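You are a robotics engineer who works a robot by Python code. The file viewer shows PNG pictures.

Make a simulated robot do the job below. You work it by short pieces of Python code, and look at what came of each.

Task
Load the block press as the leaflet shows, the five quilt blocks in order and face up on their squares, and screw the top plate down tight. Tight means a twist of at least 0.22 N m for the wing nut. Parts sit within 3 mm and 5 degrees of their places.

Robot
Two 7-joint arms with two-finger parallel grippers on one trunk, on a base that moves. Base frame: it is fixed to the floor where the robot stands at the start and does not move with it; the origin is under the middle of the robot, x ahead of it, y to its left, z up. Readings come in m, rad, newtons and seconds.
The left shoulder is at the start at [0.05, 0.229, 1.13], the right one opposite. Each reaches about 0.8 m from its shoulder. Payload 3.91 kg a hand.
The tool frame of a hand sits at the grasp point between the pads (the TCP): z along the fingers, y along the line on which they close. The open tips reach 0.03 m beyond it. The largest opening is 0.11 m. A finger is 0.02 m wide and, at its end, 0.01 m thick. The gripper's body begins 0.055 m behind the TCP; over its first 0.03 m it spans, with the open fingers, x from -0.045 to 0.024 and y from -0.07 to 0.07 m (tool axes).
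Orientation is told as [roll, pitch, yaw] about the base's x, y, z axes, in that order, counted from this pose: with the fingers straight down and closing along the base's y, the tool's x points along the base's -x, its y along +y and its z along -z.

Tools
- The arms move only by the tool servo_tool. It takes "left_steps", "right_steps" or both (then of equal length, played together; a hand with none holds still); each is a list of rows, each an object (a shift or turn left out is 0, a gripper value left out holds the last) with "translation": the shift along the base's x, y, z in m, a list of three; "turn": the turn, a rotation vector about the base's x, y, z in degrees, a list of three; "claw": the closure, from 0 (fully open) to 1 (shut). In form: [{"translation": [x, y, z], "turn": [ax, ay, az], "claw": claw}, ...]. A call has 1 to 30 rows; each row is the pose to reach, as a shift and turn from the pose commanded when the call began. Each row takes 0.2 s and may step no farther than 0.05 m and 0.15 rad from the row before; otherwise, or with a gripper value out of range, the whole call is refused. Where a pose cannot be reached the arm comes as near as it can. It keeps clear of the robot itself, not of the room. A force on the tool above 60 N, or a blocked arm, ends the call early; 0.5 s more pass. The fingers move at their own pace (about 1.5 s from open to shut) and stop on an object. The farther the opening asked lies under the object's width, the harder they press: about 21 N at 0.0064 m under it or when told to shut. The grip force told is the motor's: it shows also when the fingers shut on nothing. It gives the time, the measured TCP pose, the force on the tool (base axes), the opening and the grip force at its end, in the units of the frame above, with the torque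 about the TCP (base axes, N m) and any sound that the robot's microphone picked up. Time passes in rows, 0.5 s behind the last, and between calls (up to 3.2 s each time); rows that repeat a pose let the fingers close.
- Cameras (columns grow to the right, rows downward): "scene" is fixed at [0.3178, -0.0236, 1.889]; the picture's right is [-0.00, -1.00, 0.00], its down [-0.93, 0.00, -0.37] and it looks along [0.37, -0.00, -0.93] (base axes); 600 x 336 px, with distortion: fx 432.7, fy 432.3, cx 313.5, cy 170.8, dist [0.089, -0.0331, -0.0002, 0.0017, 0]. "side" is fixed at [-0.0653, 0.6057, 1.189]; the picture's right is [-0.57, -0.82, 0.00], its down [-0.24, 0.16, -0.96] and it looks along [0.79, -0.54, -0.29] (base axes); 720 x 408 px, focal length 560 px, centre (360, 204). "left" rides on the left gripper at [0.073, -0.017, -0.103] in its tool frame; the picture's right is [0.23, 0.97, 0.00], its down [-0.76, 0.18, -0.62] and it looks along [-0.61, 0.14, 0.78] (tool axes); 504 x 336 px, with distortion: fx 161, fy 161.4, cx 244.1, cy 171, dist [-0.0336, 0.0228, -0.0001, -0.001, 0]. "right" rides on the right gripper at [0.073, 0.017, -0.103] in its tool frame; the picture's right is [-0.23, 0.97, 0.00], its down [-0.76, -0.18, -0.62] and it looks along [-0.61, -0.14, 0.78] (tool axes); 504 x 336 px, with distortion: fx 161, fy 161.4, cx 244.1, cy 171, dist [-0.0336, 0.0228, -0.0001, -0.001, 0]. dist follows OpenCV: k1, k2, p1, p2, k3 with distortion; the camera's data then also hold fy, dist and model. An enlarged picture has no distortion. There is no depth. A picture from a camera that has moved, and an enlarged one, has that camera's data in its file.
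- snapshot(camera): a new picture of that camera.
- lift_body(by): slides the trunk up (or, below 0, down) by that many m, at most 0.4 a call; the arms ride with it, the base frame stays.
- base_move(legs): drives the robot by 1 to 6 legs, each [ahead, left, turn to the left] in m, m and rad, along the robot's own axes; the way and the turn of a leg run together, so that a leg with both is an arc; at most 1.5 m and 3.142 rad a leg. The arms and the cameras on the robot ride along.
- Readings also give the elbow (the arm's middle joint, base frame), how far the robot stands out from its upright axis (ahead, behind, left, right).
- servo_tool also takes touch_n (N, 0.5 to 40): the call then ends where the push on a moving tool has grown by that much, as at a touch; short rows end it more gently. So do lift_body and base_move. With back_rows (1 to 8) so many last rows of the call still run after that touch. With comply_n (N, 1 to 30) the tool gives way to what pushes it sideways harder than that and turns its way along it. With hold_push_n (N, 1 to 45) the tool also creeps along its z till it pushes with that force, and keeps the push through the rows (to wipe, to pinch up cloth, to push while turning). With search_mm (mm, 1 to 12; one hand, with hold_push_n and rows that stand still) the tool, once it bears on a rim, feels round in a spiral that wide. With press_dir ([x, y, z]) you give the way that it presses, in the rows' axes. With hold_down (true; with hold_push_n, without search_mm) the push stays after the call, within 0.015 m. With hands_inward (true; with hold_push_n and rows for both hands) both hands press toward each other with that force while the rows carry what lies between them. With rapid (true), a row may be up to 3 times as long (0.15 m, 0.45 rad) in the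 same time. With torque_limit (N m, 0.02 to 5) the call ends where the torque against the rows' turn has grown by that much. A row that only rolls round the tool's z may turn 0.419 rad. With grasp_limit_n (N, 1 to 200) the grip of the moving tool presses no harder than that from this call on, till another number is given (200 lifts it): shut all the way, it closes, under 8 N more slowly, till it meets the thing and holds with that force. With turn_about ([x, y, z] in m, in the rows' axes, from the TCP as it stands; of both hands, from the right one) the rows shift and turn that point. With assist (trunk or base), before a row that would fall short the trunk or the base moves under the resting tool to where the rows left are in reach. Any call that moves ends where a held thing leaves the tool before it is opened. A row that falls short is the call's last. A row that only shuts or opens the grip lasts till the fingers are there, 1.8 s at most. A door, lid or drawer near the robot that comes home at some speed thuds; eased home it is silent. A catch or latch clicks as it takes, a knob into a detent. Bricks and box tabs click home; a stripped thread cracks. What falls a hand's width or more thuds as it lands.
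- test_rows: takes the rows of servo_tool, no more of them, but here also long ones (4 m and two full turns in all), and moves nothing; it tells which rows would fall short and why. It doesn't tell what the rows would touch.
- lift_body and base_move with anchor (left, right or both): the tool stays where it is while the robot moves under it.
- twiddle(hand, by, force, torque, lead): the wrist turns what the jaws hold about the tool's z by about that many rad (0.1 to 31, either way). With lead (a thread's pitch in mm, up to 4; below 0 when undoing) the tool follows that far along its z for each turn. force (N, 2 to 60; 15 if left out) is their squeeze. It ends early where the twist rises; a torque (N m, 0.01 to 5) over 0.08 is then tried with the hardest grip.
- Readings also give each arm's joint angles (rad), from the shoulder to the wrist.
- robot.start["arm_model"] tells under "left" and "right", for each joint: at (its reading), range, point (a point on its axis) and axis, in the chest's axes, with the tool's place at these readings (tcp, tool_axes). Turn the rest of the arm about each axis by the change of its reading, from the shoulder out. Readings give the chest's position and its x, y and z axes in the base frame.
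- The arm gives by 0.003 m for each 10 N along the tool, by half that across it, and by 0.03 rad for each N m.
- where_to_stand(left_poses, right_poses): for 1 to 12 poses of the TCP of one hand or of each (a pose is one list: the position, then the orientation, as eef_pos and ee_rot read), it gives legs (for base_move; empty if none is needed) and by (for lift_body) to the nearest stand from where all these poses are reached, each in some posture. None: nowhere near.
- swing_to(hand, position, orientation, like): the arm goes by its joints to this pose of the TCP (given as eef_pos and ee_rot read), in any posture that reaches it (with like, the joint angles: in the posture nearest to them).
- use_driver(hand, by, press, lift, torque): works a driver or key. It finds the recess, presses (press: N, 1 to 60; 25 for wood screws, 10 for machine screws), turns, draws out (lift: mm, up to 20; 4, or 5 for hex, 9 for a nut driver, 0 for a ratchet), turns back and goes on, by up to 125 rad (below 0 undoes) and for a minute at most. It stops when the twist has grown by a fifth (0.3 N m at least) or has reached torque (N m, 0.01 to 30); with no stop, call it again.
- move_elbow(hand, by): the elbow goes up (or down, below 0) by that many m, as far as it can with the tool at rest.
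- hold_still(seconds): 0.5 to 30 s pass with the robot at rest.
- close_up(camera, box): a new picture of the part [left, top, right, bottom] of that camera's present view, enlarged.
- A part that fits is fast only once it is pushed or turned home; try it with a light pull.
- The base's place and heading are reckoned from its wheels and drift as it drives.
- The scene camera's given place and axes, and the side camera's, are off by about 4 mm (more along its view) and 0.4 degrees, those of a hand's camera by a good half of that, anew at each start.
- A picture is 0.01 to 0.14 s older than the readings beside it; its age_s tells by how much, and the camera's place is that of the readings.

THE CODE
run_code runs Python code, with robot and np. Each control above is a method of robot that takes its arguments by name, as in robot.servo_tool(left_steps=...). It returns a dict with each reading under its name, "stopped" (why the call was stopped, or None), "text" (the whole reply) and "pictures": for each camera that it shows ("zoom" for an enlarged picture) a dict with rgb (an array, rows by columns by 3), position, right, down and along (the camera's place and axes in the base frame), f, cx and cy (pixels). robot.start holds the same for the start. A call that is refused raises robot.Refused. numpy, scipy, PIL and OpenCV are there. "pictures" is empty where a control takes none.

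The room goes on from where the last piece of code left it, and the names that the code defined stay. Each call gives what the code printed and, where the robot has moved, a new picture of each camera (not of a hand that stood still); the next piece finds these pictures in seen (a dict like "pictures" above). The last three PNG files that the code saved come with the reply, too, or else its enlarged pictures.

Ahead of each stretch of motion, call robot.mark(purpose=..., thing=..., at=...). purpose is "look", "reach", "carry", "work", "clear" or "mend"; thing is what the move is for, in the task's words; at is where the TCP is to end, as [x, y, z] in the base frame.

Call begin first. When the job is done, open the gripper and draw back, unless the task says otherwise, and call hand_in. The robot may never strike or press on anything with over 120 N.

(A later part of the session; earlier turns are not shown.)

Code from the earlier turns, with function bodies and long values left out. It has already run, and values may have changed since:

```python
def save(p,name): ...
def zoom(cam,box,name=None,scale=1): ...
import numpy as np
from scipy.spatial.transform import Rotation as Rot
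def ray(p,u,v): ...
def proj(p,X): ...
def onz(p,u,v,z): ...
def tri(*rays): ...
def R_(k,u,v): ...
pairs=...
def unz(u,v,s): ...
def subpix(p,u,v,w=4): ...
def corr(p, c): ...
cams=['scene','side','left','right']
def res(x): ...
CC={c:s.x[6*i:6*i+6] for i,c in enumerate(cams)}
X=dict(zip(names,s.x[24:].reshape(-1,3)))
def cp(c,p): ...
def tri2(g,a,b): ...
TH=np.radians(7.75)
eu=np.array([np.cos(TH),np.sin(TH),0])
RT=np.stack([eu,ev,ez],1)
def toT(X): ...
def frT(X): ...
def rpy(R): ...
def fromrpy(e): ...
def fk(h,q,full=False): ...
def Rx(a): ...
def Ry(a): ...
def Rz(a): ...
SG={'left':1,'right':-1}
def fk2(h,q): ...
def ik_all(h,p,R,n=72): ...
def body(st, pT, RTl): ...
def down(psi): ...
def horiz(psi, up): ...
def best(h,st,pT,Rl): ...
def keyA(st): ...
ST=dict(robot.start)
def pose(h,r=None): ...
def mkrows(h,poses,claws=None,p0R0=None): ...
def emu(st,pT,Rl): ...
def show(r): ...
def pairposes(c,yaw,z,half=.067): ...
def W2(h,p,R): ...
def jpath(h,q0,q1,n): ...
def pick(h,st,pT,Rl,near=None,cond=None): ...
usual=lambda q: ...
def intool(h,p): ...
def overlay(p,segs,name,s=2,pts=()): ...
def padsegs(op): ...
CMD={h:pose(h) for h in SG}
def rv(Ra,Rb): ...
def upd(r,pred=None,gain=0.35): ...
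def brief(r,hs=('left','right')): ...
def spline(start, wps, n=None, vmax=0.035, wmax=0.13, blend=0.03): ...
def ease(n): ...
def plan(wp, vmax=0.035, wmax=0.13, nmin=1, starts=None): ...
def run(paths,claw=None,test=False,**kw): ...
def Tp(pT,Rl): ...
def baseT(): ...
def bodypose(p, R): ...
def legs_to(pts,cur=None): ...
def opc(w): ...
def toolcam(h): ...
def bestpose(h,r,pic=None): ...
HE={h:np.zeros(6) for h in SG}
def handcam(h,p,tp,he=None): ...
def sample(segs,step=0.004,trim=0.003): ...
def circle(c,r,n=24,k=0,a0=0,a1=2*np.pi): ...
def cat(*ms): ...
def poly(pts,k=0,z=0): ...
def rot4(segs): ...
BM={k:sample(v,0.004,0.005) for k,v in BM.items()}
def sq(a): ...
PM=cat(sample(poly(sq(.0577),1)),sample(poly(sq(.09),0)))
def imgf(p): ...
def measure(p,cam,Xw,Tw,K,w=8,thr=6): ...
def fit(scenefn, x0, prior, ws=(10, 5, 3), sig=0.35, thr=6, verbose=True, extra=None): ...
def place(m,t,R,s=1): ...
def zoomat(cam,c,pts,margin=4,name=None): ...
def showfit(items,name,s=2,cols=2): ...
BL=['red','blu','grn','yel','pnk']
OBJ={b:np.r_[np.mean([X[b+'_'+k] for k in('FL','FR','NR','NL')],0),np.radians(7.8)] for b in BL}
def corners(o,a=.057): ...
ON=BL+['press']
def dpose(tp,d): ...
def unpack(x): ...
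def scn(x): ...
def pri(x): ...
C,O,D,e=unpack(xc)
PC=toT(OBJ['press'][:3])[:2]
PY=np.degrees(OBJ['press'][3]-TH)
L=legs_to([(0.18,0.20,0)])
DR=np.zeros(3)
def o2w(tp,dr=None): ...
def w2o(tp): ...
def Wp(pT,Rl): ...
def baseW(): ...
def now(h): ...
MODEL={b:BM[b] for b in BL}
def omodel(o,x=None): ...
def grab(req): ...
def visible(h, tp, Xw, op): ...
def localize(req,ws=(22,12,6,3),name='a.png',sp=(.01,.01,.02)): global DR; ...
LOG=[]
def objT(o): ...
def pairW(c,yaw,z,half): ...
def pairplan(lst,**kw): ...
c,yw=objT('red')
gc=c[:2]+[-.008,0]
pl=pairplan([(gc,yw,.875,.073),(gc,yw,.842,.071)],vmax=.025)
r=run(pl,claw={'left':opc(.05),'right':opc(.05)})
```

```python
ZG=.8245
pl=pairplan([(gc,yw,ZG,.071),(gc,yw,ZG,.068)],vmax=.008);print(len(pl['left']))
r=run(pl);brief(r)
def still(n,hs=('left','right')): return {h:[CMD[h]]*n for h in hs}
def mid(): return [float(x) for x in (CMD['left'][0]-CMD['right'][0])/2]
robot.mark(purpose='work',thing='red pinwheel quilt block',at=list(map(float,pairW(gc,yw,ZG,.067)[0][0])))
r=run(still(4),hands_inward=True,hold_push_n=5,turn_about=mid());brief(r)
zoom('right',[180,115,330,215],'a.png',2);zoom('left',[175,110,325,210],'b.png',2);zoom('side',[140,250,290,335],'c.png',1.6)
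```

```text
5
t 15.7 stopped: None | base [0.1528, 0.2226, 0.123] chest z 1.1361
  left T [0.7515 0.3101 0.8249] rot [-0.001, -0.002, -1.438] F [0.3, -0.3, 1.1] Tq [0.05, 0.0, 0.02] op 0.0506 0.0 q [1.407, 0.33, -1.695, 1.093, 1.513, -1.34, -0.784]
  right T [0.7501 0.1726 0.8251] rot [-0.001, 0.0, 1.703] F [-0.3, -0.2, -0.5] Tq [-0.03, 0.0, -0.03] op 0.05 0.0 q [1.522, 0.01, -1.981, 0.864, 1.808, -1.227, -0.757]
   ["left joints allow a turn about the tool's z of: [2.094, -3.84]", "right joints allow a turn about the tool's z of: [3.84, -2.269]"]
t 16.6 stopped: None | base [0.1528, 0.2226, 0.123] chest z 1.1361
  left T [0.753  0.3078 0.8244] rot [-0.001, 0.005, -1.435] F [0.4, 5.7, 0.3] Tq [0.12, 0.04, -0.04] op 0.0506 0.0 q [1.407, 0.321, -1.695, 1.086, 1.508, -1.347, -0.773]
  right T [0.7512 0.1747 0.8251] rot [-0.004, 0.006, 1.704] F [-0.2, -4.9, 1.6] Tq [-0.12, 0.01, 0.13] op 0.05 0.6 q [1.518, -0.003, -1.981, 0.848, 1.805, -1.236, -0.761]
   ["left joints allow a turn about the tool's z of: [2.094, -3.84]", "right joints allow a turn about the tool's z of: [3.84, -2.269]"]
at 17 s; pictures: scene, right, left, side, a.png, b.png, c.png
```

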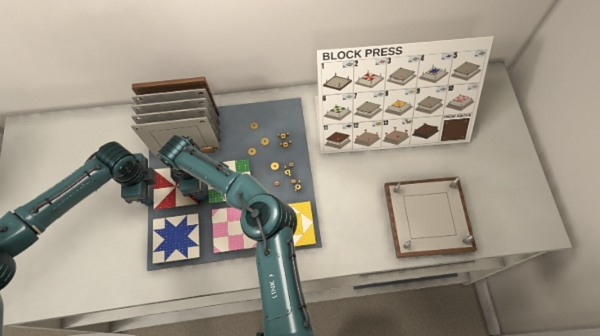

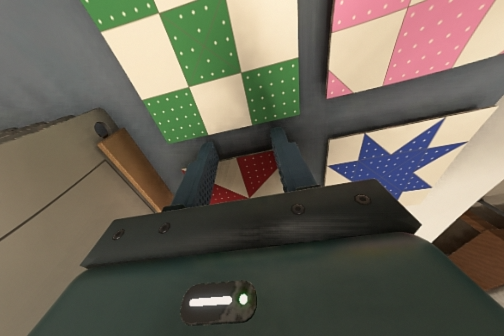

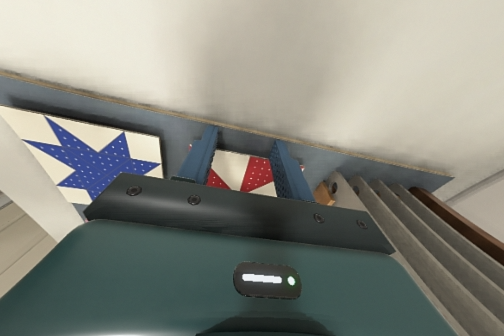

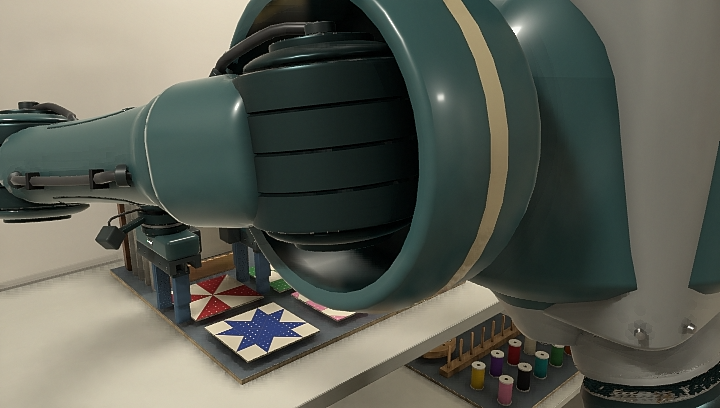

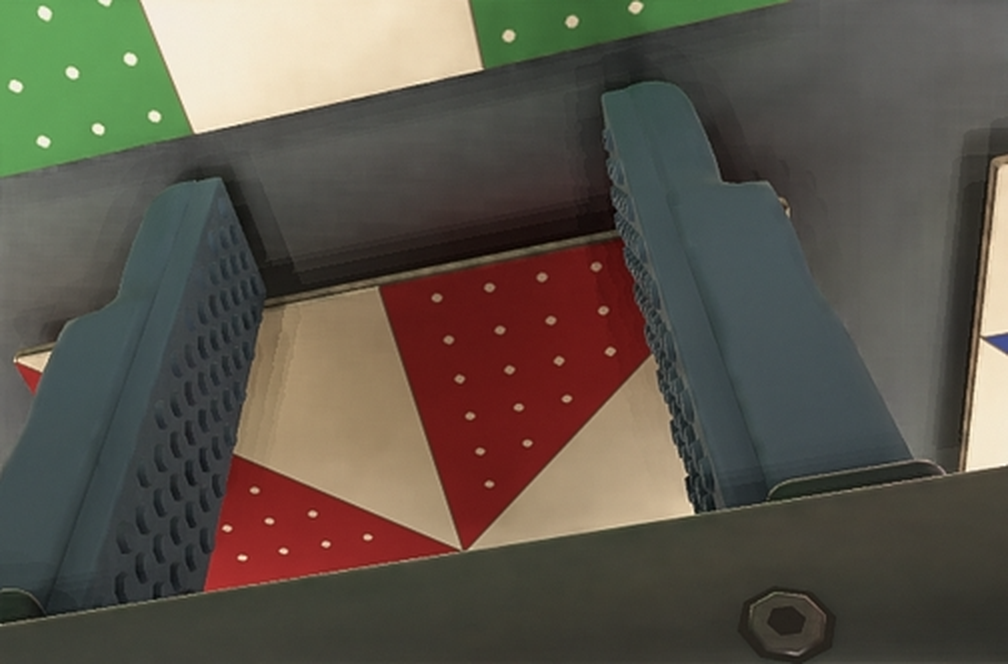

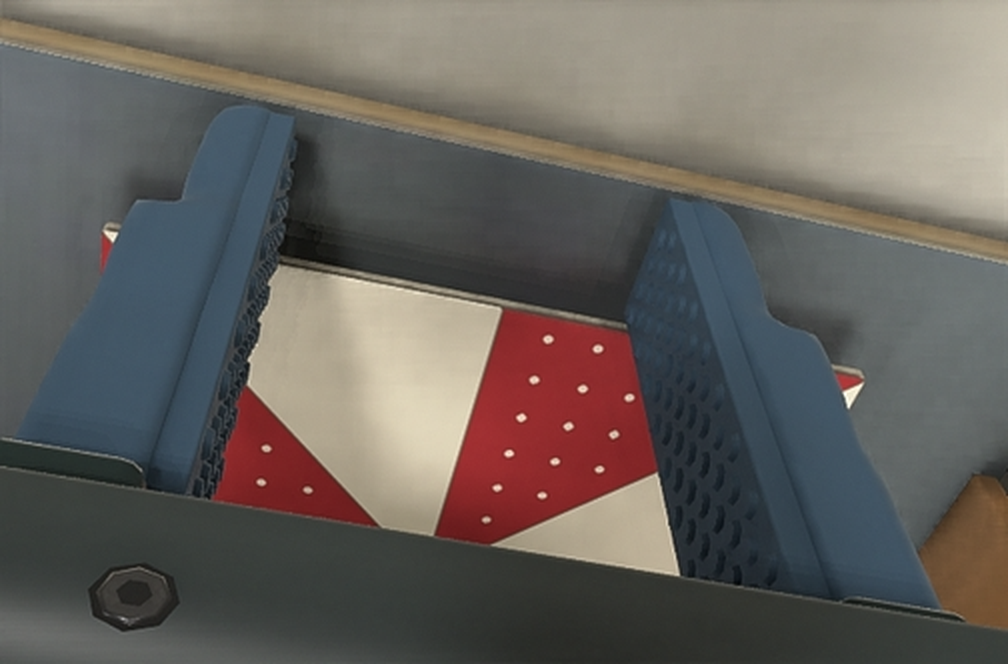

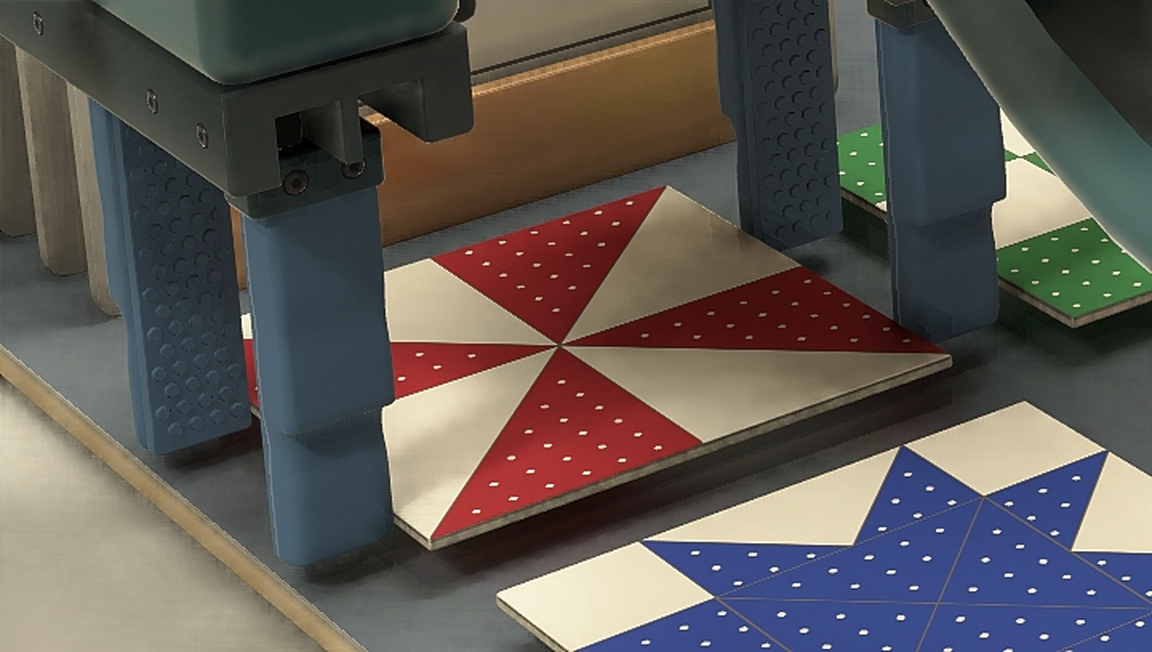

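```python
def pairmid(): return (CMD['left'][0]+CMD['right'][0])/2
def pairmove(wps,vmax=.025,wmax=.08,push=5,test=False,pad=0,**kw):
    # wps: list of (mid position in odometry frame, yaw turn in rad or rotation matrix) relative to now
    m0=pairmid();st={'m':(m0,np.eye(3))}
    ps=plan({'m':[(np.array(p),Rz(t) if np.isscalar(t) else t) for p,t in wps]},vmax=vmax,wmax=wmax,starts=st)['m'];ps+=[ps[-1]]*pad
    hp={h:[(p+R@(CMD[h][0]-m0),R@CMD[h][1]) for p,R in ps] for h in SG}
    if test: return run(hp,test=True)
    rows=mkrows('m',ps,None,st['m'])
    r=robot.servo_tool(left_steps=rows,right_steps=rows,hands_inward=True,hold_push_n=push,turn_about=mid(),**kw);upd(r,{h:hp[h][-1] for h in SG},gain=.6);return r
robot.mark(purpose='carry',thing='red pinwheel quilt block',at=list(map(float,frT([*PC,.83]))))
r=pairmove([(pairmid()+[0,0,.035],0.)],vmax=.012);brief(r)
zoom('right',[180,115,330,215],'a.png',2);zoom('side',[140,220,290,305],'c.png',1.6)
```

```text
t 18.1 stopped: None | base [0.1528, 0.2226, 0.123] chest z 1.1361
  left T [0.7519 0.3087 0.8587] rot [-0.002, 0.005, -1.437] F [0.3, 5.3, 0.3] Tq [0.12, 0.04, -0.01] op 0.0506 0.1 q [1.457, 0.342, -1.665, 1.131, 1.525, -1.41, -0.761]
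  right T [0.7508 0.1739 0.8595] rot [0.003, 0.008, 1.701] F [-0.5, -5.8, -0.6] Tq [-0.16, -0.03, 0.06] op 0.05 0.9 q [1.576, 0.021, -1.944, 0.895, 1.813, -1.295, -0.742]
   ["left joints allow a turn about the tool's z of: [2.094, -3.665]", "right joints allow a turn about the tool's z of: [3.84, -2.269]"]
at 18 s; pictures: scene, right, left, side, a.png, c.png
```

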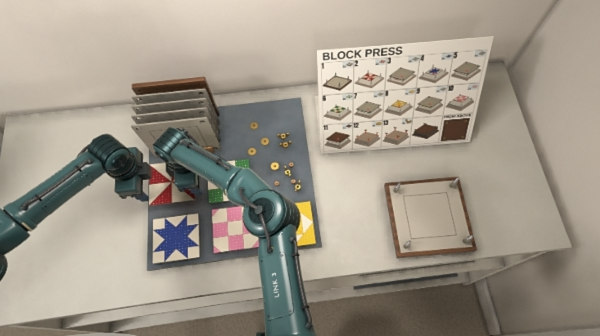

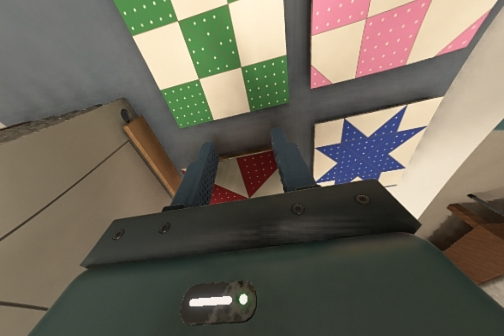

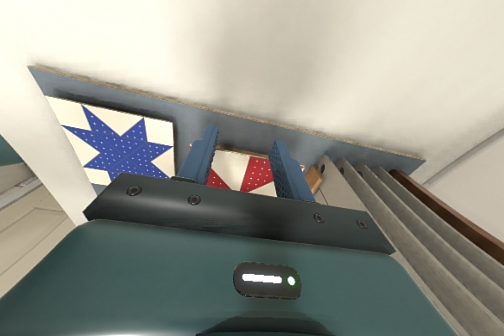

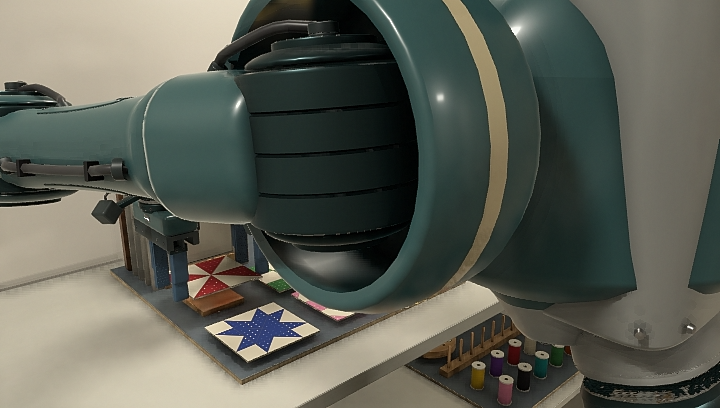

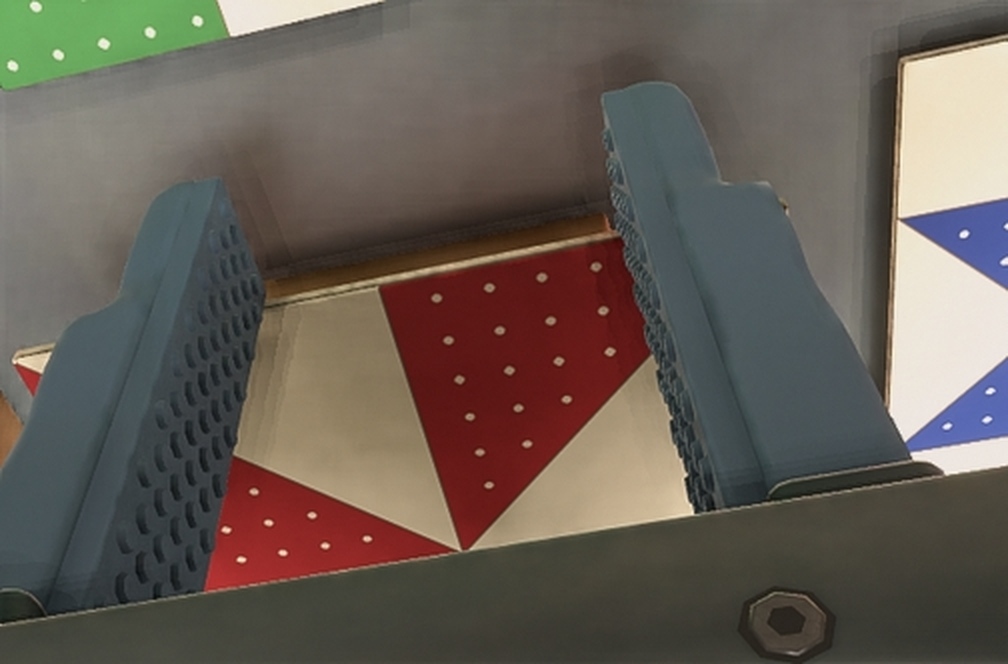

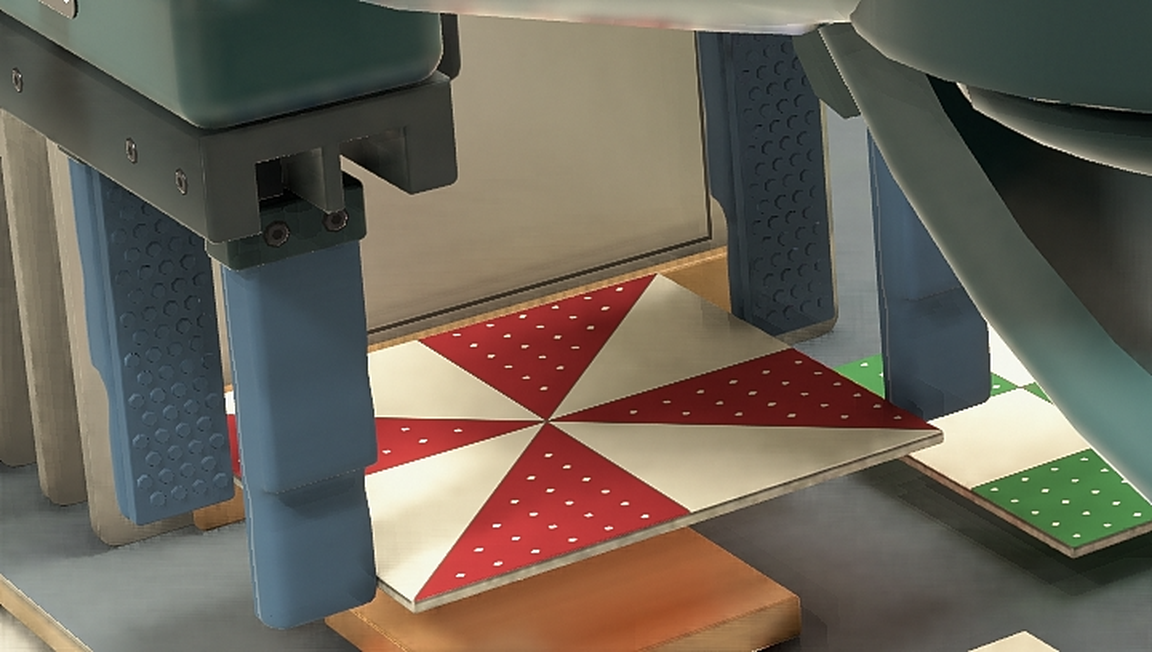

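```python
def zdict(base,box,Wd,Hh):
    return None
zl1=zoom('scene',[310,30,500,160]);zl2=zoom('side',[325,85,505,240])
for n,a,b in [('TL',(78,52),(137,51)),('BL',(87,315),(255,399)),('BR',(467,284),(582,306))]:
    Xx,e_=tri(ray(cp('scene',zl1),*a),ray(cp('side',zl2),*b));X['leaf'+n]=Xx;print(n,toT(Xx),e_[0])
LBL,LTL,LBR=[toT(X['leaf'+n]) for n in('BL','TL','BR')]
def boxd(P_,lo,hi): return np.linalg.norm(np.maximum(0,np.maximum(np.array(lo)-P_,P_-np.array(hi))),axis=1)
def leafd(P_):
    a=LBR-LBL;b=LTL-LBL;s=np.clip((P_-LBL)@a/(a@a),0,1);t=np.clip((P_-LBL)@b/(b@b),0,1);return np.linalg.norm(P_-(LBL+s[:,None]*a+t[:,None]*b),axis=1)
def grid(lo,hi,st=.012): return np.stack(np.meshgrid(*[np.linspace(a,b,max(2,int((b-a)/st)+2)) for a,b in zip(lo,hi)]),-1).reshape(-1,3)
def handpts(h,op=.05):
    s=SG[h];return np.concatenate([grid([-.01,op/2,-.055],[.01,op/2+.012,.03]),grid([-.01,-op/2-.012,-.055],[.01,-op/2,.03]),grid([-.045,-.07,-.125],[.03,.07,-.055],.02),grid([-.05,-.05,-.24],[.05,.05,-.125],.03),grid([.055,-.02*s-.03,-.145],[.115,-.02*s+.03,-.085],.03)])
RACK=[[.853,.118,.78],[.98,.30,.969]]
def clear(PT):
    st=[toT(X['st_'+k]) for k in('FL','FR','NL','NR')]
    return dict(rack=boxd(PT,*RACK).min(),leaf=leafd(PT).min(),table=boxd(PT,[.468,-.75,.75],[1.05,.7,.781]).min(),studs=min(boxd(PT,[s[0]-.006,s[1]-.006,.8],[s[0]+.006,s[1]+.006,.856]).min() for s in st),wall=min(1.045-PT[:,0].max(),PT[:,1].min()+.775))
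def rep(ds): print({k:round(float(min(d[k] for d in ds)),3) for k in ds[0]})
def twistpath(cur,legs,n=10):
    out=[];c=np.array(cur,float)
    for a,l,t in legs:
        for i in range(n):
            th=np.radians(c[2])+t/n/2;c=c+np.r_[(Rz(th)@[a/n,l/n,0])[:2],np.degrees(t/n)];out.append(c.copy())
    return out
def drivecheck(legs,hp):  # hp: {hand:(p,R) in body frame, z absolute}
    ds=[];kn=[]
    for c in twistpath(baseW(),legs):
        Bm=Rz(np.radians(c[2]));PT=np.concatenate([handpts(h)@R.T+p for h,(p,R) in hp.items()])@Bm.T+[c[0],c[1],0];ds.append(clear(PT));kn.append(.485-c[0]-max((Bm@[.205,y,0])[0] for y in(.195,-.195)))
    rep(ds);print('knee clearance',round(min(kn),3))
def inbody(tp):
    x,y,t=ST['robot x, y, heading'];return Rz(-t)@(tp[0]-[x,y,0]),Rz(-t)@tp[1]
for st in [(0.165,-0.10,-57,1.135),(0.165,-0.12,-57,1.135),(0.165,-0.12,-53,1.135),(0.17,-0.07,-58,1.135)]:
    o=keyA(st);o.update({'b%d'%i:best('left',st,[.86+.027*(i-1),.21,.98],down(-90)) for i in(2,3,4)})
    print(st,{k:(None if v is None else round(float(v[7]),2)) for k,v in o.items() if k in('blkL','blkR','b1_-90','b2','b3','b4','top-90','put-1')})
A=(0.165,-0.11,-56,1.135)
L=legs_to([(0.145,0.045,-28),A],baseW());print(L)
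a,b=pairposes((.43,.10),-36,.92,.067);drivecheck(L,{'left':a,'right':b})
tgt=bodypose(np.array([.43,.10,.92]),np.eye(3))[0]
pairmove([(tgt,np.radians(-36))],test=True)
```

```text
TL [ 0.9614 -0.1616  1.0443] 0.0004682923511473199
BL [ 0.8115 -0.1542  0.785 ] 4.751930083135198e-05
BR [ 0.796  -0.5775  0.7814] 0.0001665905150384513
(0.165, -0.1, -57, 1.135) {'blkL': 0.74, 'blkR': 0.17, 'top-90': None, 'b1_-90': 0.74, 'put-1': 0.25, 'b2': 0.72, 'b3': 0.67, 'b4': 0.44}
(0.165, -0.12, -57, 1.135) {'blkL': 0.73, 'blkR': 0.15, 'top-90': None, 'b1_-90': 0.74, 'put-1': 0.26, 'b2': 0.68, 'b3': 0.65, 'b4': 0.22}
(0.165, -0.12, -53, 1.135) {'blkL': 0.72, 'blkR': 0.25, 'top-90': None, 'b1_-90': 0.75, 'put-1': 0.25, 'b2': 0.71, 'b3': 0.67, 'b4': 0.23}
(0.17, -0.07, -58, 1.135) {'blkL': 0.73, 'blkR': 0.18, 'top-90': None, 'b1_-90': 0.75, 'put-1': 0.19, 'b2': 0.74, 'b3': 0.7, 'b4': 0.66}
[[0.0027633260682901934, -0.1613772336214777, -0.4802566841928377], [0.11976636320430652, -0.10282498015295924, -0.4886921905584123]]
{'rack': 0.099, 'leaf': 0.174, 'table': 0.109, 'studs': 0.042, 'wall': 0.285}
knee clearance 0.036
test: every row is in reach
at 18 s; pictures: scene, side, 147_zoom.png, 148_zoom.png
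```

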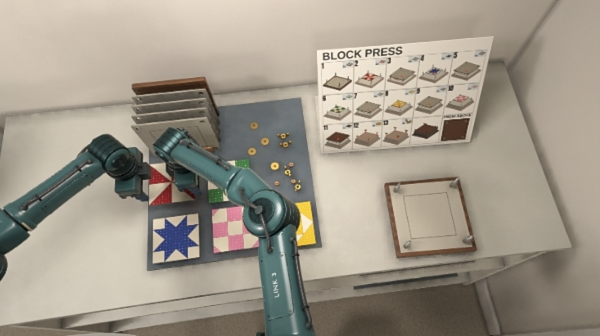

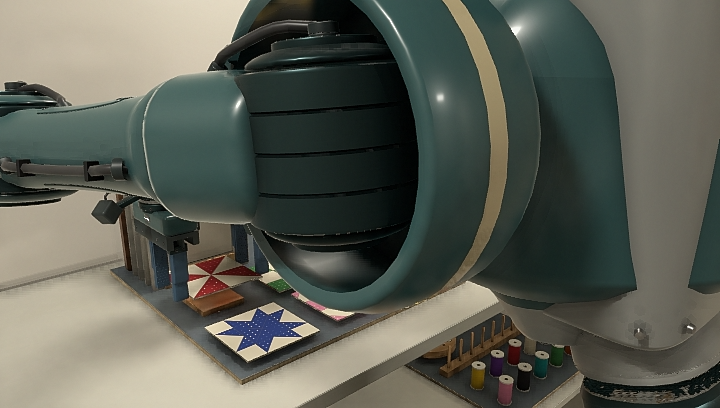

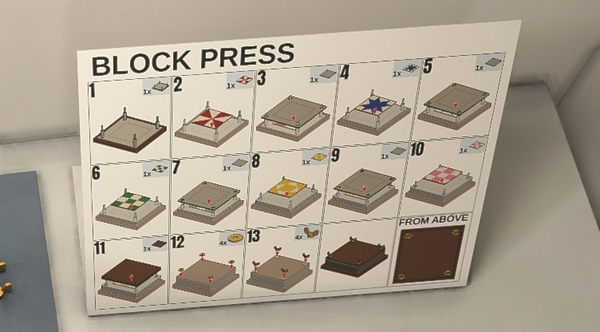

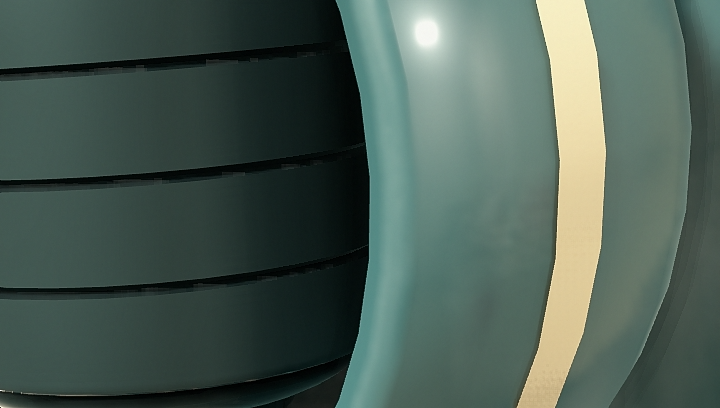

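```python
A=(0.165,-0.115,-53,1.135)
r=pairmove([(tgt,np.radians(-38))],vmax=.018,wmax=.06);brief(r)
# dry test of the later reach, as seen from stand A
def emuW(st,pT,Rl):
    p,R=body((st[0],st[1],st[2],0),pT,Rl);return bodypose(p,R)
seq=[pairposes(PC+[0,.008],PY-90,z,.067) for z in(.91,.83)]
run({'left':[emuW(A,*s[0]) for s in seq],'right':[emuW(A,*s[1]) for s in seq]},test=True)
zoom('right',[180,115,330,215],'a.png',1)
```

```text
t 21.6 stopped: None | base [0.1528, 0.2226, 0.123] chest z 1.1361
  left T [0.6521 0.3486 0.9196] rot [0.0, 0.009, -2.099] F [2.9, 5.6, 0.1] Tq [0.19, 0.01, 0.07] op 0.0508 0.1 q [1.55, 0.675, -1.621, 1.745, 1.536, -1.515, -1.152]
  right T [0.5691 0.2431 0.92  ] rot [0.004, 0.011, 1.042] F [-3.9, -5.6, 0.8] Tq [-0.17, -0.04, 0.0] op 0.05 0.7 q [1.794, 0.08, -1.883, 1.672, 1.782, -1.267, 0.602]
   ["left joints allow a turn about the tool's z of: [1.745, -4.189]", "right joints allow a turn about the tool's z of: [2.793, -3.491]"]
test: every row is in reach
at 22 s; pictures: scene, right, left, side, a.png
```

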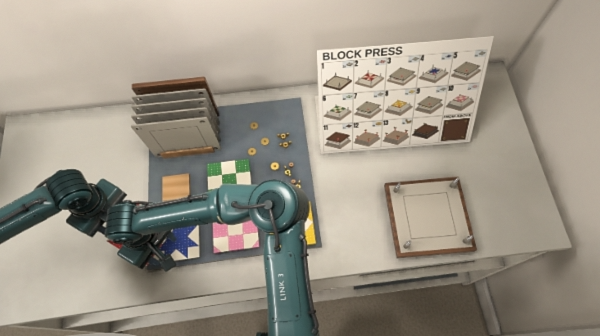

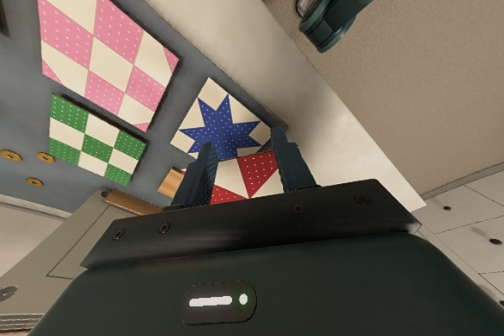

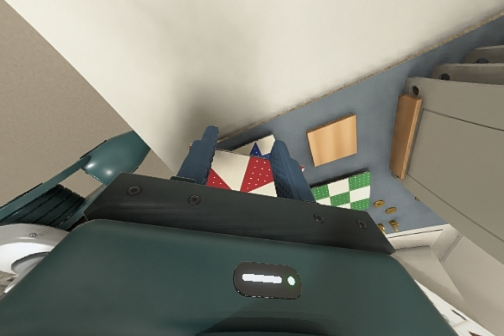

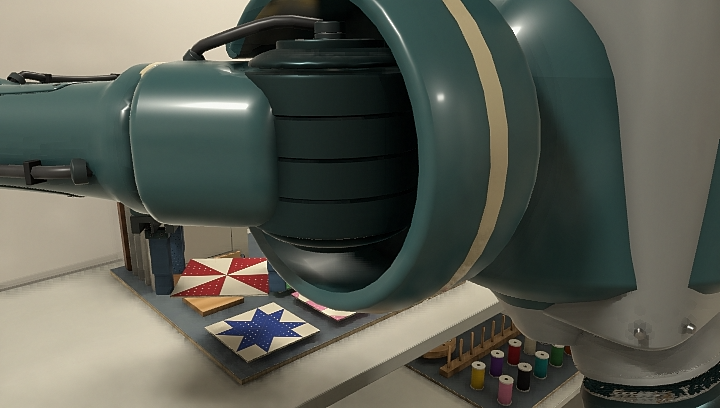

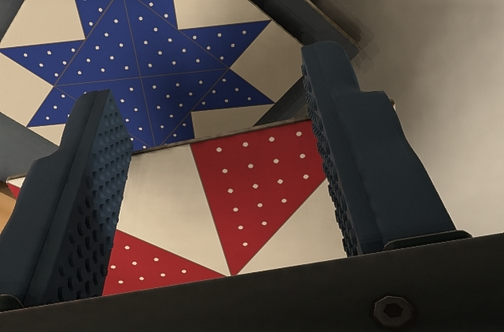

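```python
L=legs_to([(0.145,0.043,-27),A],baseW())
drivecheck(L,{h:inbody(CMD[h]) for h in SG})
r=upd(robot.base_move(legs=L));brief(r);print(baseW())
zoom('right',[180,115,330,215],'a.png',1)
```

```text
{'rack': 0.099, 'leaf': 0.171, 'table': 0.109, 'studs': 0.039, 'wall': 0.284}
knee clearance 0.036
t 25.3 stopped: None | base [0.1735, -0.0869, -0.793] chest z 1.1353
  left T [ 0.5649 -0.3888  0.92  ] rot [0.0, 0.009, -3.018] F [6.1, -0.2, -0.1] Tq [0.04, -0.12, 0.04] op 0.0508 0.1 q [1.55, 0.677, -1.621, 1.745, 1.536, -1.515, -1.152]
  right T [ 0.4329 -0.3869  0.9197] rot [0.004, 0.007, 0.124] F [-5.5, -1.4, 0.5] Tq [-0.09, 0.13, 0.01] op 0.05 0.5 q [1.794, 0.08, -1.883, 1.674, 1.782, -1.267, 0.604]
[  0.1616  -0.109  -52.9663]
at 25 s; pictures: scene, right, left, side, a.png
```

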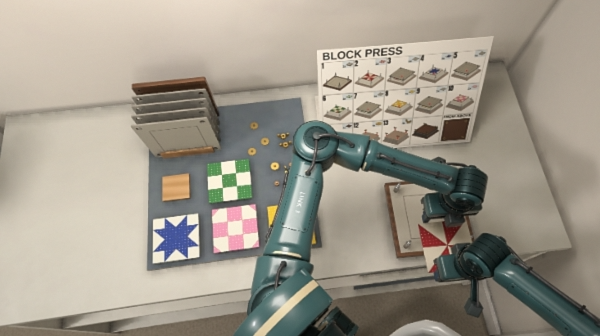

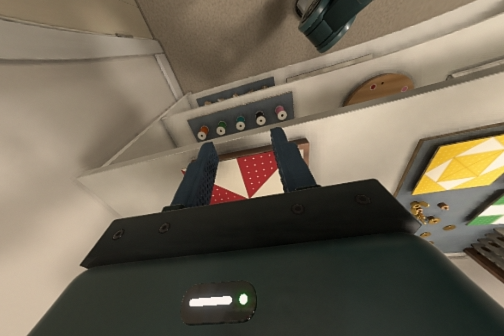

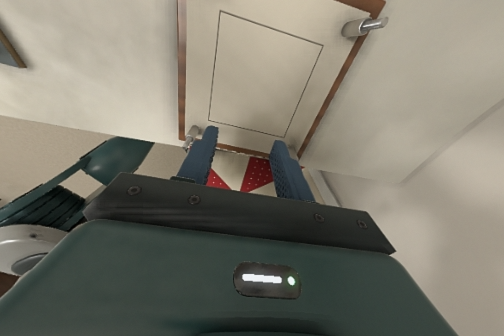

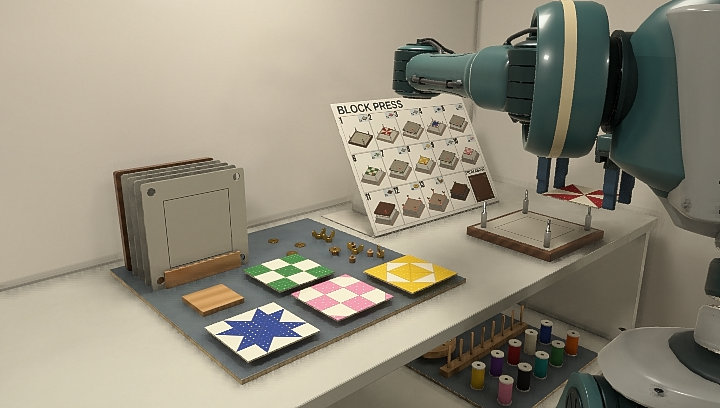

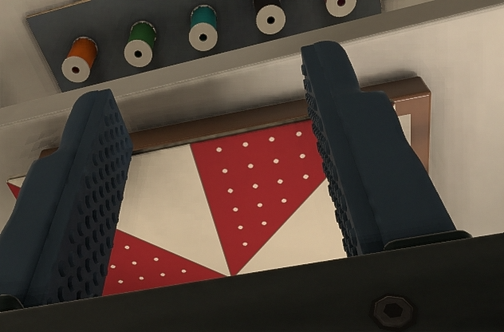

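```python
LOG.append(localize({'left':[['press']],'right':[['yel']]}))
def fixedviews(pts,which=('scene','side'),margin=5):
    out=[]
    for c in which:
        full=cp(c,robot.start['pictures'][c]);p=zoomat(c,full,pts,margin);out.append((p,cp(c,p)))
    return out
def heldblock(b,guess,hands=True,fixed=('scene','side'),ws=(14,8,4,3),name='b.png'):
    # guess: world (t,R); returns fitted world pose of the block's top face
    m=BM[b];Xw=place(m,*guess)[0];vs=[]
    for p,cam in fixedviews([guess[0]+guess[1]@[x,y,0] for x,y in sq(.06)],fixed): vs.append((p,lambda x,cam=cam:cam,m))
    if hands:
      for i,h in enumerate(SG):
        p,tp=now(h);tp=o2w(CMD[h]);ok=visible(h,tp,Xw,ST[h+'_opening']);z=zoomat(h,handcam(h,p,tp),Xw[ok],8)
        vs.append((z,lambda x,h=h,z=z,tp=tp,i=i:handcam(h,z,dpose(tp,x[6+6*i:12+6*i])),tuple(a[ok] for a in m)))
    scn=lambda x:[(p,f(x),*place(mm,*dpose(guess,x[:6]))) for p,f,mm in vs]
    sg=np.r_[[.005]*3,[.02]*3,([.0007]*3+[.002]*3)*2]
    x,sd=fit(scn,np.zeros(18),lambda x:x/sg,ws=ws,sig=.5)
    if name: showfit(scn(x),name,1,2)
    t,R=dpose(guess,x[:6]);print('block',toT(t),'rpy',np.degrees(Rot.from_matrix(RT.T@R).as_euler('xyz')).round(2),'sd',(sd[:3]*1000).round(2),'hands',(x[6:]*1000).round(1))
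    return t,R
def blockguess(off=.008):
    (pl_,Rl),(pr_,_)=o2w(CMD['left']),o2w(CMD['right']);yw=rpy(Rl)[2]+np.pi/2;R=Rz(yw)
    return (pl_+pr_)/2+R@[off,0,-(ZG-.8)],R
hb=heldblock('red',blockguess());print(toT(blockguess()[0]))
```

```text
fit: [(205, 205, 0.2), (46, 58, 0.46)]
drift step mm/mrad [ -1.4  -1.5 -19.9] hand [array([ 0.1, -0.1, -0.1,  0.5,  0.7,  0.1]), array([-0.1,  0.1,  0.3,  0.6, -0. , -0.1])] base [  0.16    -0.1102 -54.1051]
fit: [(81, 90, 0.17), (107, 107, 0.1), (13, 16, 0.07), (13, 16, 0.06)]
block [ 0.494  -0.4021  0.8953] rpy [  0.51  -0.15 -91.57] sd [0.04 0.05 0.03] hands [ 0.  -0.3  0.1  0.8 -0.1 -0.   0.1  0.1  0.1 -0.7 -0.1  0.3]
[ 0.4937 -0.402   0.8958]
at 25 s; pictures: a.png, b.png
```

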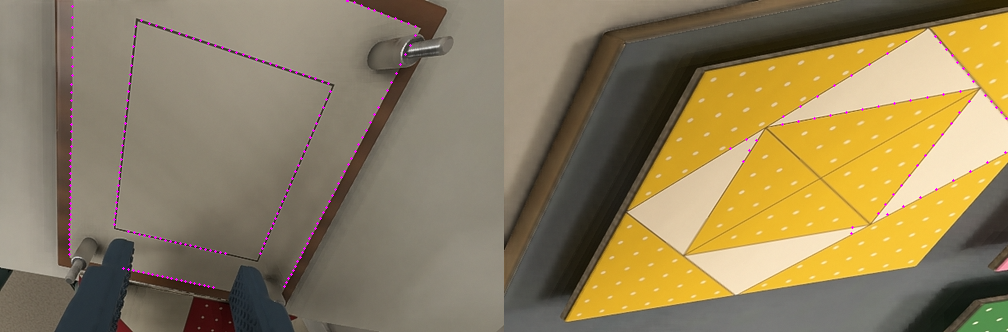

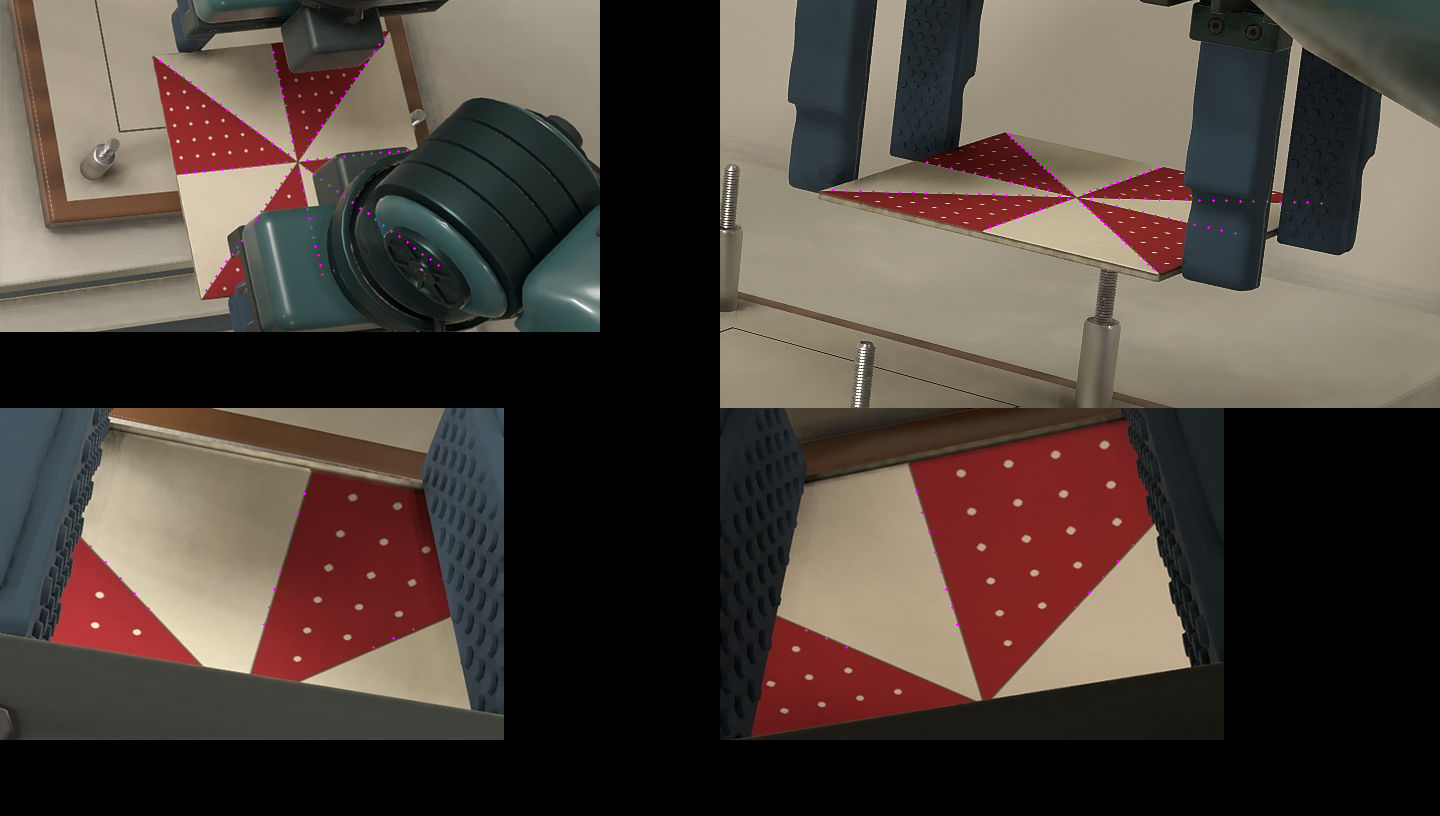

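```python
def blockto(hb,tw,yaw):
    # mid pose (odometry) and yaw turn that bring the block's top centre to tw with this yaw
    dy=yaw-Rot.from_matrix(hb[1]).as_euler('xyz')[2];dy=(dy+np.pi/4)%(np.pi/2)-np.pi/4
    mw=o2w((pairmid(),np.eye(3)))[0];m=np.array(tw)+Rz(dy)@(mw-hb[0]);return w2o((m,np.eye(3)))[0],dy
SQ=OBJ['press'].copy()
w=[blockto(hb,[*(SQ[:2]-.012*eu[:2]),.885],SQ[3]),blockto(hb,[*SQ[:2],.865],SQ[3]),blockto(hb,[*SQ[:2],.812],SQ[3])]
pairmove(w,test=True)
r=pairmove(w,vmax=.016);brief(r)
hb=heldblock('red',(np.r_[SQ[:2],.812],Rz(SQ[3]-np.pi/2)),hands=False);print(toT(SQ[:3]),PY)
```

```text
test: every row is in reach
t 28.6 stopped: None | base [0.1735, -0.0872, -0.793] chest z 1.1353
  left T [ 0.6546 -0.3939  0.8357] rot [0.001, 0.003, -3.026] F [0.5, 0.4, -0.6] Tq [0.0, -0.02, 0.01] op 0.0504 0.1 q [1.388, 0.696, -1.635, 1.44, 1.45, -1.372, -1.471]
  right T [ 0.5424 -0.3908  0.8375] rot [0.006, 0.0, 0.12] F [0.1, -0.4, 0.4] Tq [-0.05, -0.05, 0.02] op 0.05 0.0 q [1.524, -0.26, -1.913, 1.002, 1.717, -1.267, 0.335]
   ["left joints allow a turn about the tool's z of: [1.396, -4.538]", "right joints allow a turn about the tool's z of: [2.618, -3.316]"]
fit: [(23, 41, 0.9), (16, 27, 0.79)]
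block [ 0.5952 -0.4119  0.8108] rpy [  1.75  -2.42 -91.93] sd [0.09 0.11 0.09] hands [0. 0. 0. 0. 0. 0. 0. 0. 0. 0. 0. 0.]
[ 0.594  -0.4077  0.8   ] -2.074079680935571
at 29 s; pictures: scene, right, left, side, b.png
```

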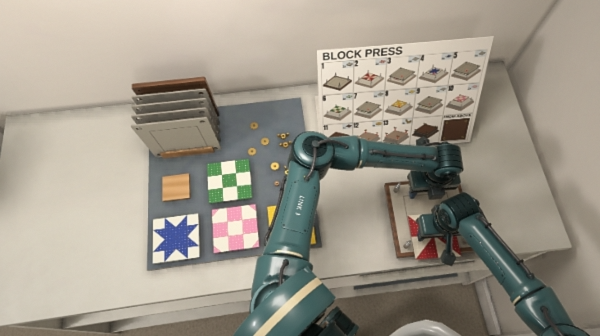

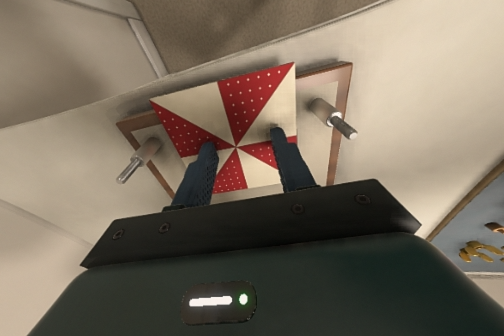

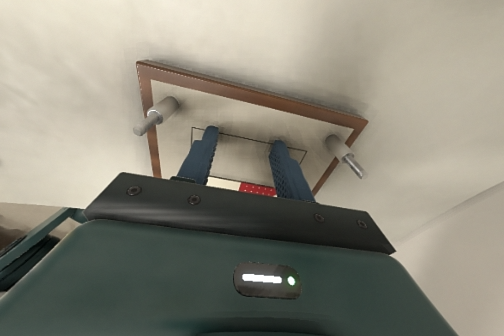

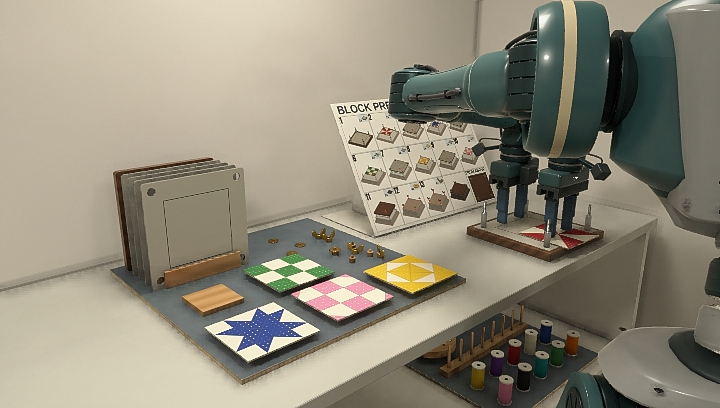

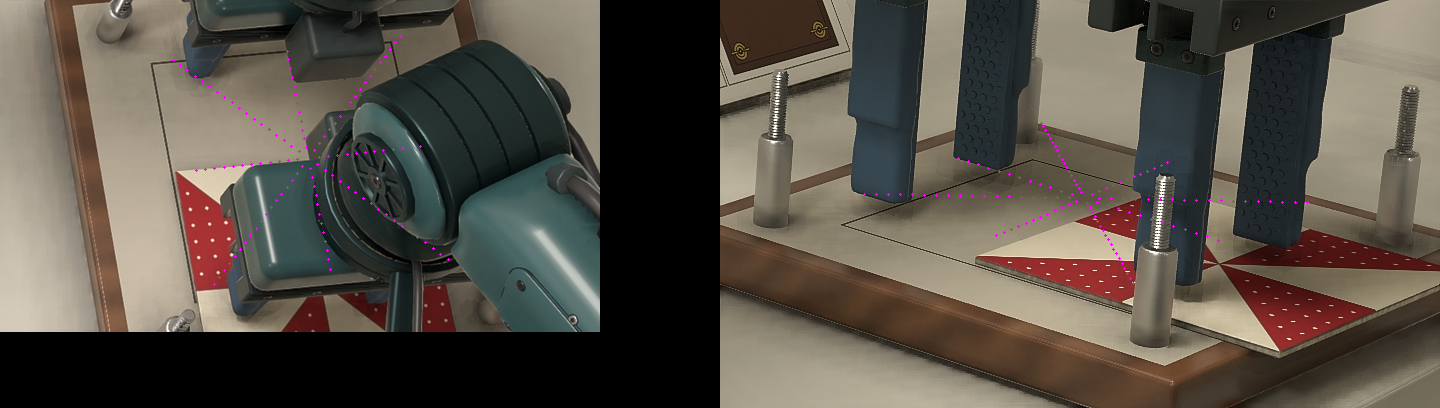

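```python
print(r['text'])
pr_,tp=now('right');cam=handcam('right',pr_,o2w(CMD['right']))
c1,c2,c3=[onz(cam,*uv,.803) for uv in[(151,100),(296,62),(236,146)]];print(toT(c1),toT(c2),toT(c3))
d=c2-c1;yw=np.arctan2(d[1],d[0])-np.pi/2
hb=heldblock('red',(c3,Rz(yw)),hands=True)
```

```text
clock: 28.6
left_eef_pos: [0.7017, -0.302, 0.8357]
left_ee_rot: [0.001, 0.003, -3.026]
left_wrist_force: [0.5, 0.4, -0.6]
left_wrist_torque: [0.0, -0.02, 0.01]
left_opening: 0.0504
left_grasp_force: 0.1
left_joint angles: [1.388, 0.696, -1.635, 1.44, 1.45, -1.372, -1.471]
left_elbow: [0.6742, -0.0103, 1.089]
right_eef_pos: [0.5901, -0.3141, 0.8375]
right_ee_rot: [0.006, 0.0, 0.12]
right_wrist_force: [0.1, -0.4, 0.4]
right_wrist_torque: [-0.05, -0.05, 0.02]
right_opening: 0.05
right_grasp_force: 0.0
right_joint angles: [1.524, -0.26, -1.913, 1.002, 1.717, -1.267, 0.335]
right_elbow: [0.3222, -0.4207, 1.1111]
left joints allow a turn about the tool's z of: [1.396, -4.538]
right joints allow a turn about the tool's z of: [2.618, -3.316]
trunk travel left (down, up): [-0.355, 0.148]
robot x, y, heading: [0.1735, -0.0872, -0.793]
stands out: [0.582, 0.295, 0.477, 0.295]
chest position: [0.1738, -0.0865, 1.1353]
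chest axes: [[0.7009, -0.7132, 0.0], [0.7132, 0.7009, 0.0], [0.0, 0.0, 1.0]]
[ 0.4821 -0.4575  0.803 ] [ 0.4866 -0.3452  0.803 ] [ 0.5395 -0.4049  0.803 ]
Traceback (most recent call last):
  File "code34", line 6, in <module>
    hb=heldblock('red',(c3,Rz(yw)),hands=True)
  File "code32", line 14, in heldblock
    p,tp=now(h);tp=o2w(CMD[h]);ok=visible(h,tp,Xw,ST[h+'_opening']);z=zoomat(h,handcam(h,p,tp),Xw[ok],8)
                                                                      ~~~~~~^^^^^^^^^^^^^^^^^^^^^^^^^^^^
  File "code22", line 76, in zoomat
    uv=proj(c,np.array(pts));lo=uv.min(0)-margin;hi=uv.max(0)+margin;Hh,Ww=c['rgb'].shape[:2]
                                ~~~~~~^^^
ValueError: zero-size array to reduction operation minimum which has no identity
at 29 s; pictures: 174_zoom.png, 175_zoom.png
```

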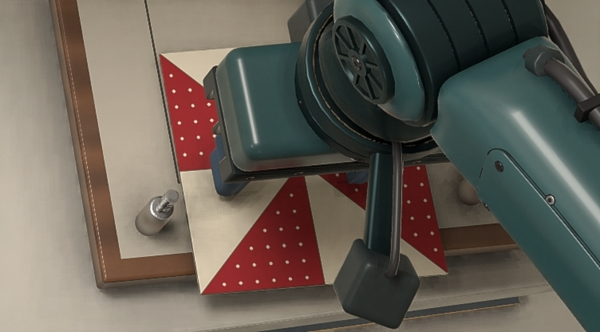

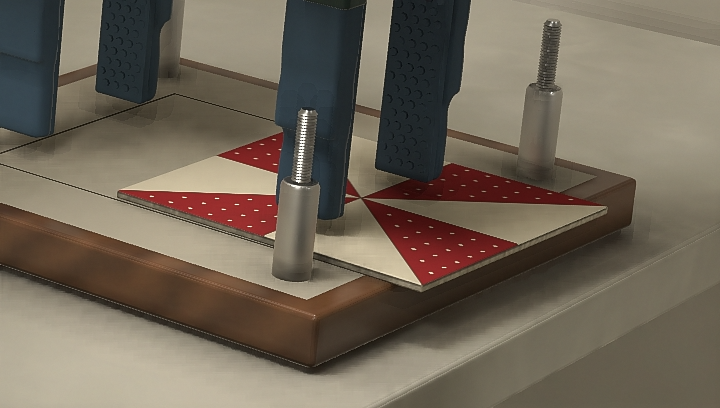

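```python
def heldblock(b,guess,hands=('left','right'),fixed=('scene','side'),ws=(14,8,4,3),name='b.png',sg0=(.005,.005,.005,.02,.02,.02)):
    m=BM[b];Xw=place(m,*guess)[0];vs=[]
    for p,cam in fixedviews([guess[0]+guess[1]@[x,y,0] for x,y in sq(.06)],fixed): vs.append((p,lambda x,cam=cam:cam,m))
    for i,h in enumerate(SG):
        if not hands or h not in hands: continue
        p,tp=now(h);tp=o2w(CMD[h]);ok=visible(h,tp,Xw,ST[h+'_opening'])
        if ok.sum()<6: continue
        z=zoomat(h,handcam(h,p,tp),Xw[ok],8)
        vs.append((z,lambda x,h=h,z=z,tp=tp,i=i:handcam(h,z,dpose(tp,x[6+6*i:12+6*i])),tuple(a[ok] for a in m)))
    scn=lambda x:[(p,f(x),*place(mm,*dpose(guess,x[:6]))) for p,f,mm in vs]
    sg=np.r_[sg0,([.0007]*3+[.002]*3)*2]
    x,sd=fit(scn,np.zeros(18),lambda x:x/sg,ws=ws,sig=.5)
    if name: showfit(scn(x),name,1,2)
    t,R=dpose(guess,x[:6]);print('block',toT(t),'rpy',np.degrees(Rot.from_matrix(RT.T@R).as_euler('xyz')).round(2),'sd',(sd[:3]*1000).round(2),'hands',(x[6:]*1000).round(1))
    return t,R
hb=heldblock('red',(c3,Rz(yw)))
print('offset in press axes',Rz(SQ[3]).T@(hb[0]-SQ[:3]))
for h in SG: print(h,Rz(SQ[3]).T@(o2w(CMD[h])[0]-SQ[:3]),np.degrees(rpy(RT.T@o2w(CMD[h])[1])))
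```

```text
fit: [(55, 60, 0.28), (84, 88, 0.23), (88, 89, 0.23)]
block [ 0.5402 -0.4059  0.8029] rpy [-0.01 -0.02 -2.79] sd [0.05 0.06 0.04] hands [-0.   0.  -0.  -0.   0.   0.  -0.1 -0.5  0.  -1.7  0.  -0.5]
offset in press axes [-0.0539 -0.0001  0.0028]
left [0.0555 0.0073 0.0357] [  0.0573   0.1719 177.9534]
right [-0.0568  0.0081  0.0375] [ 0.3438  0.     -1.7941]
at 29 s; pictures: b.png
```

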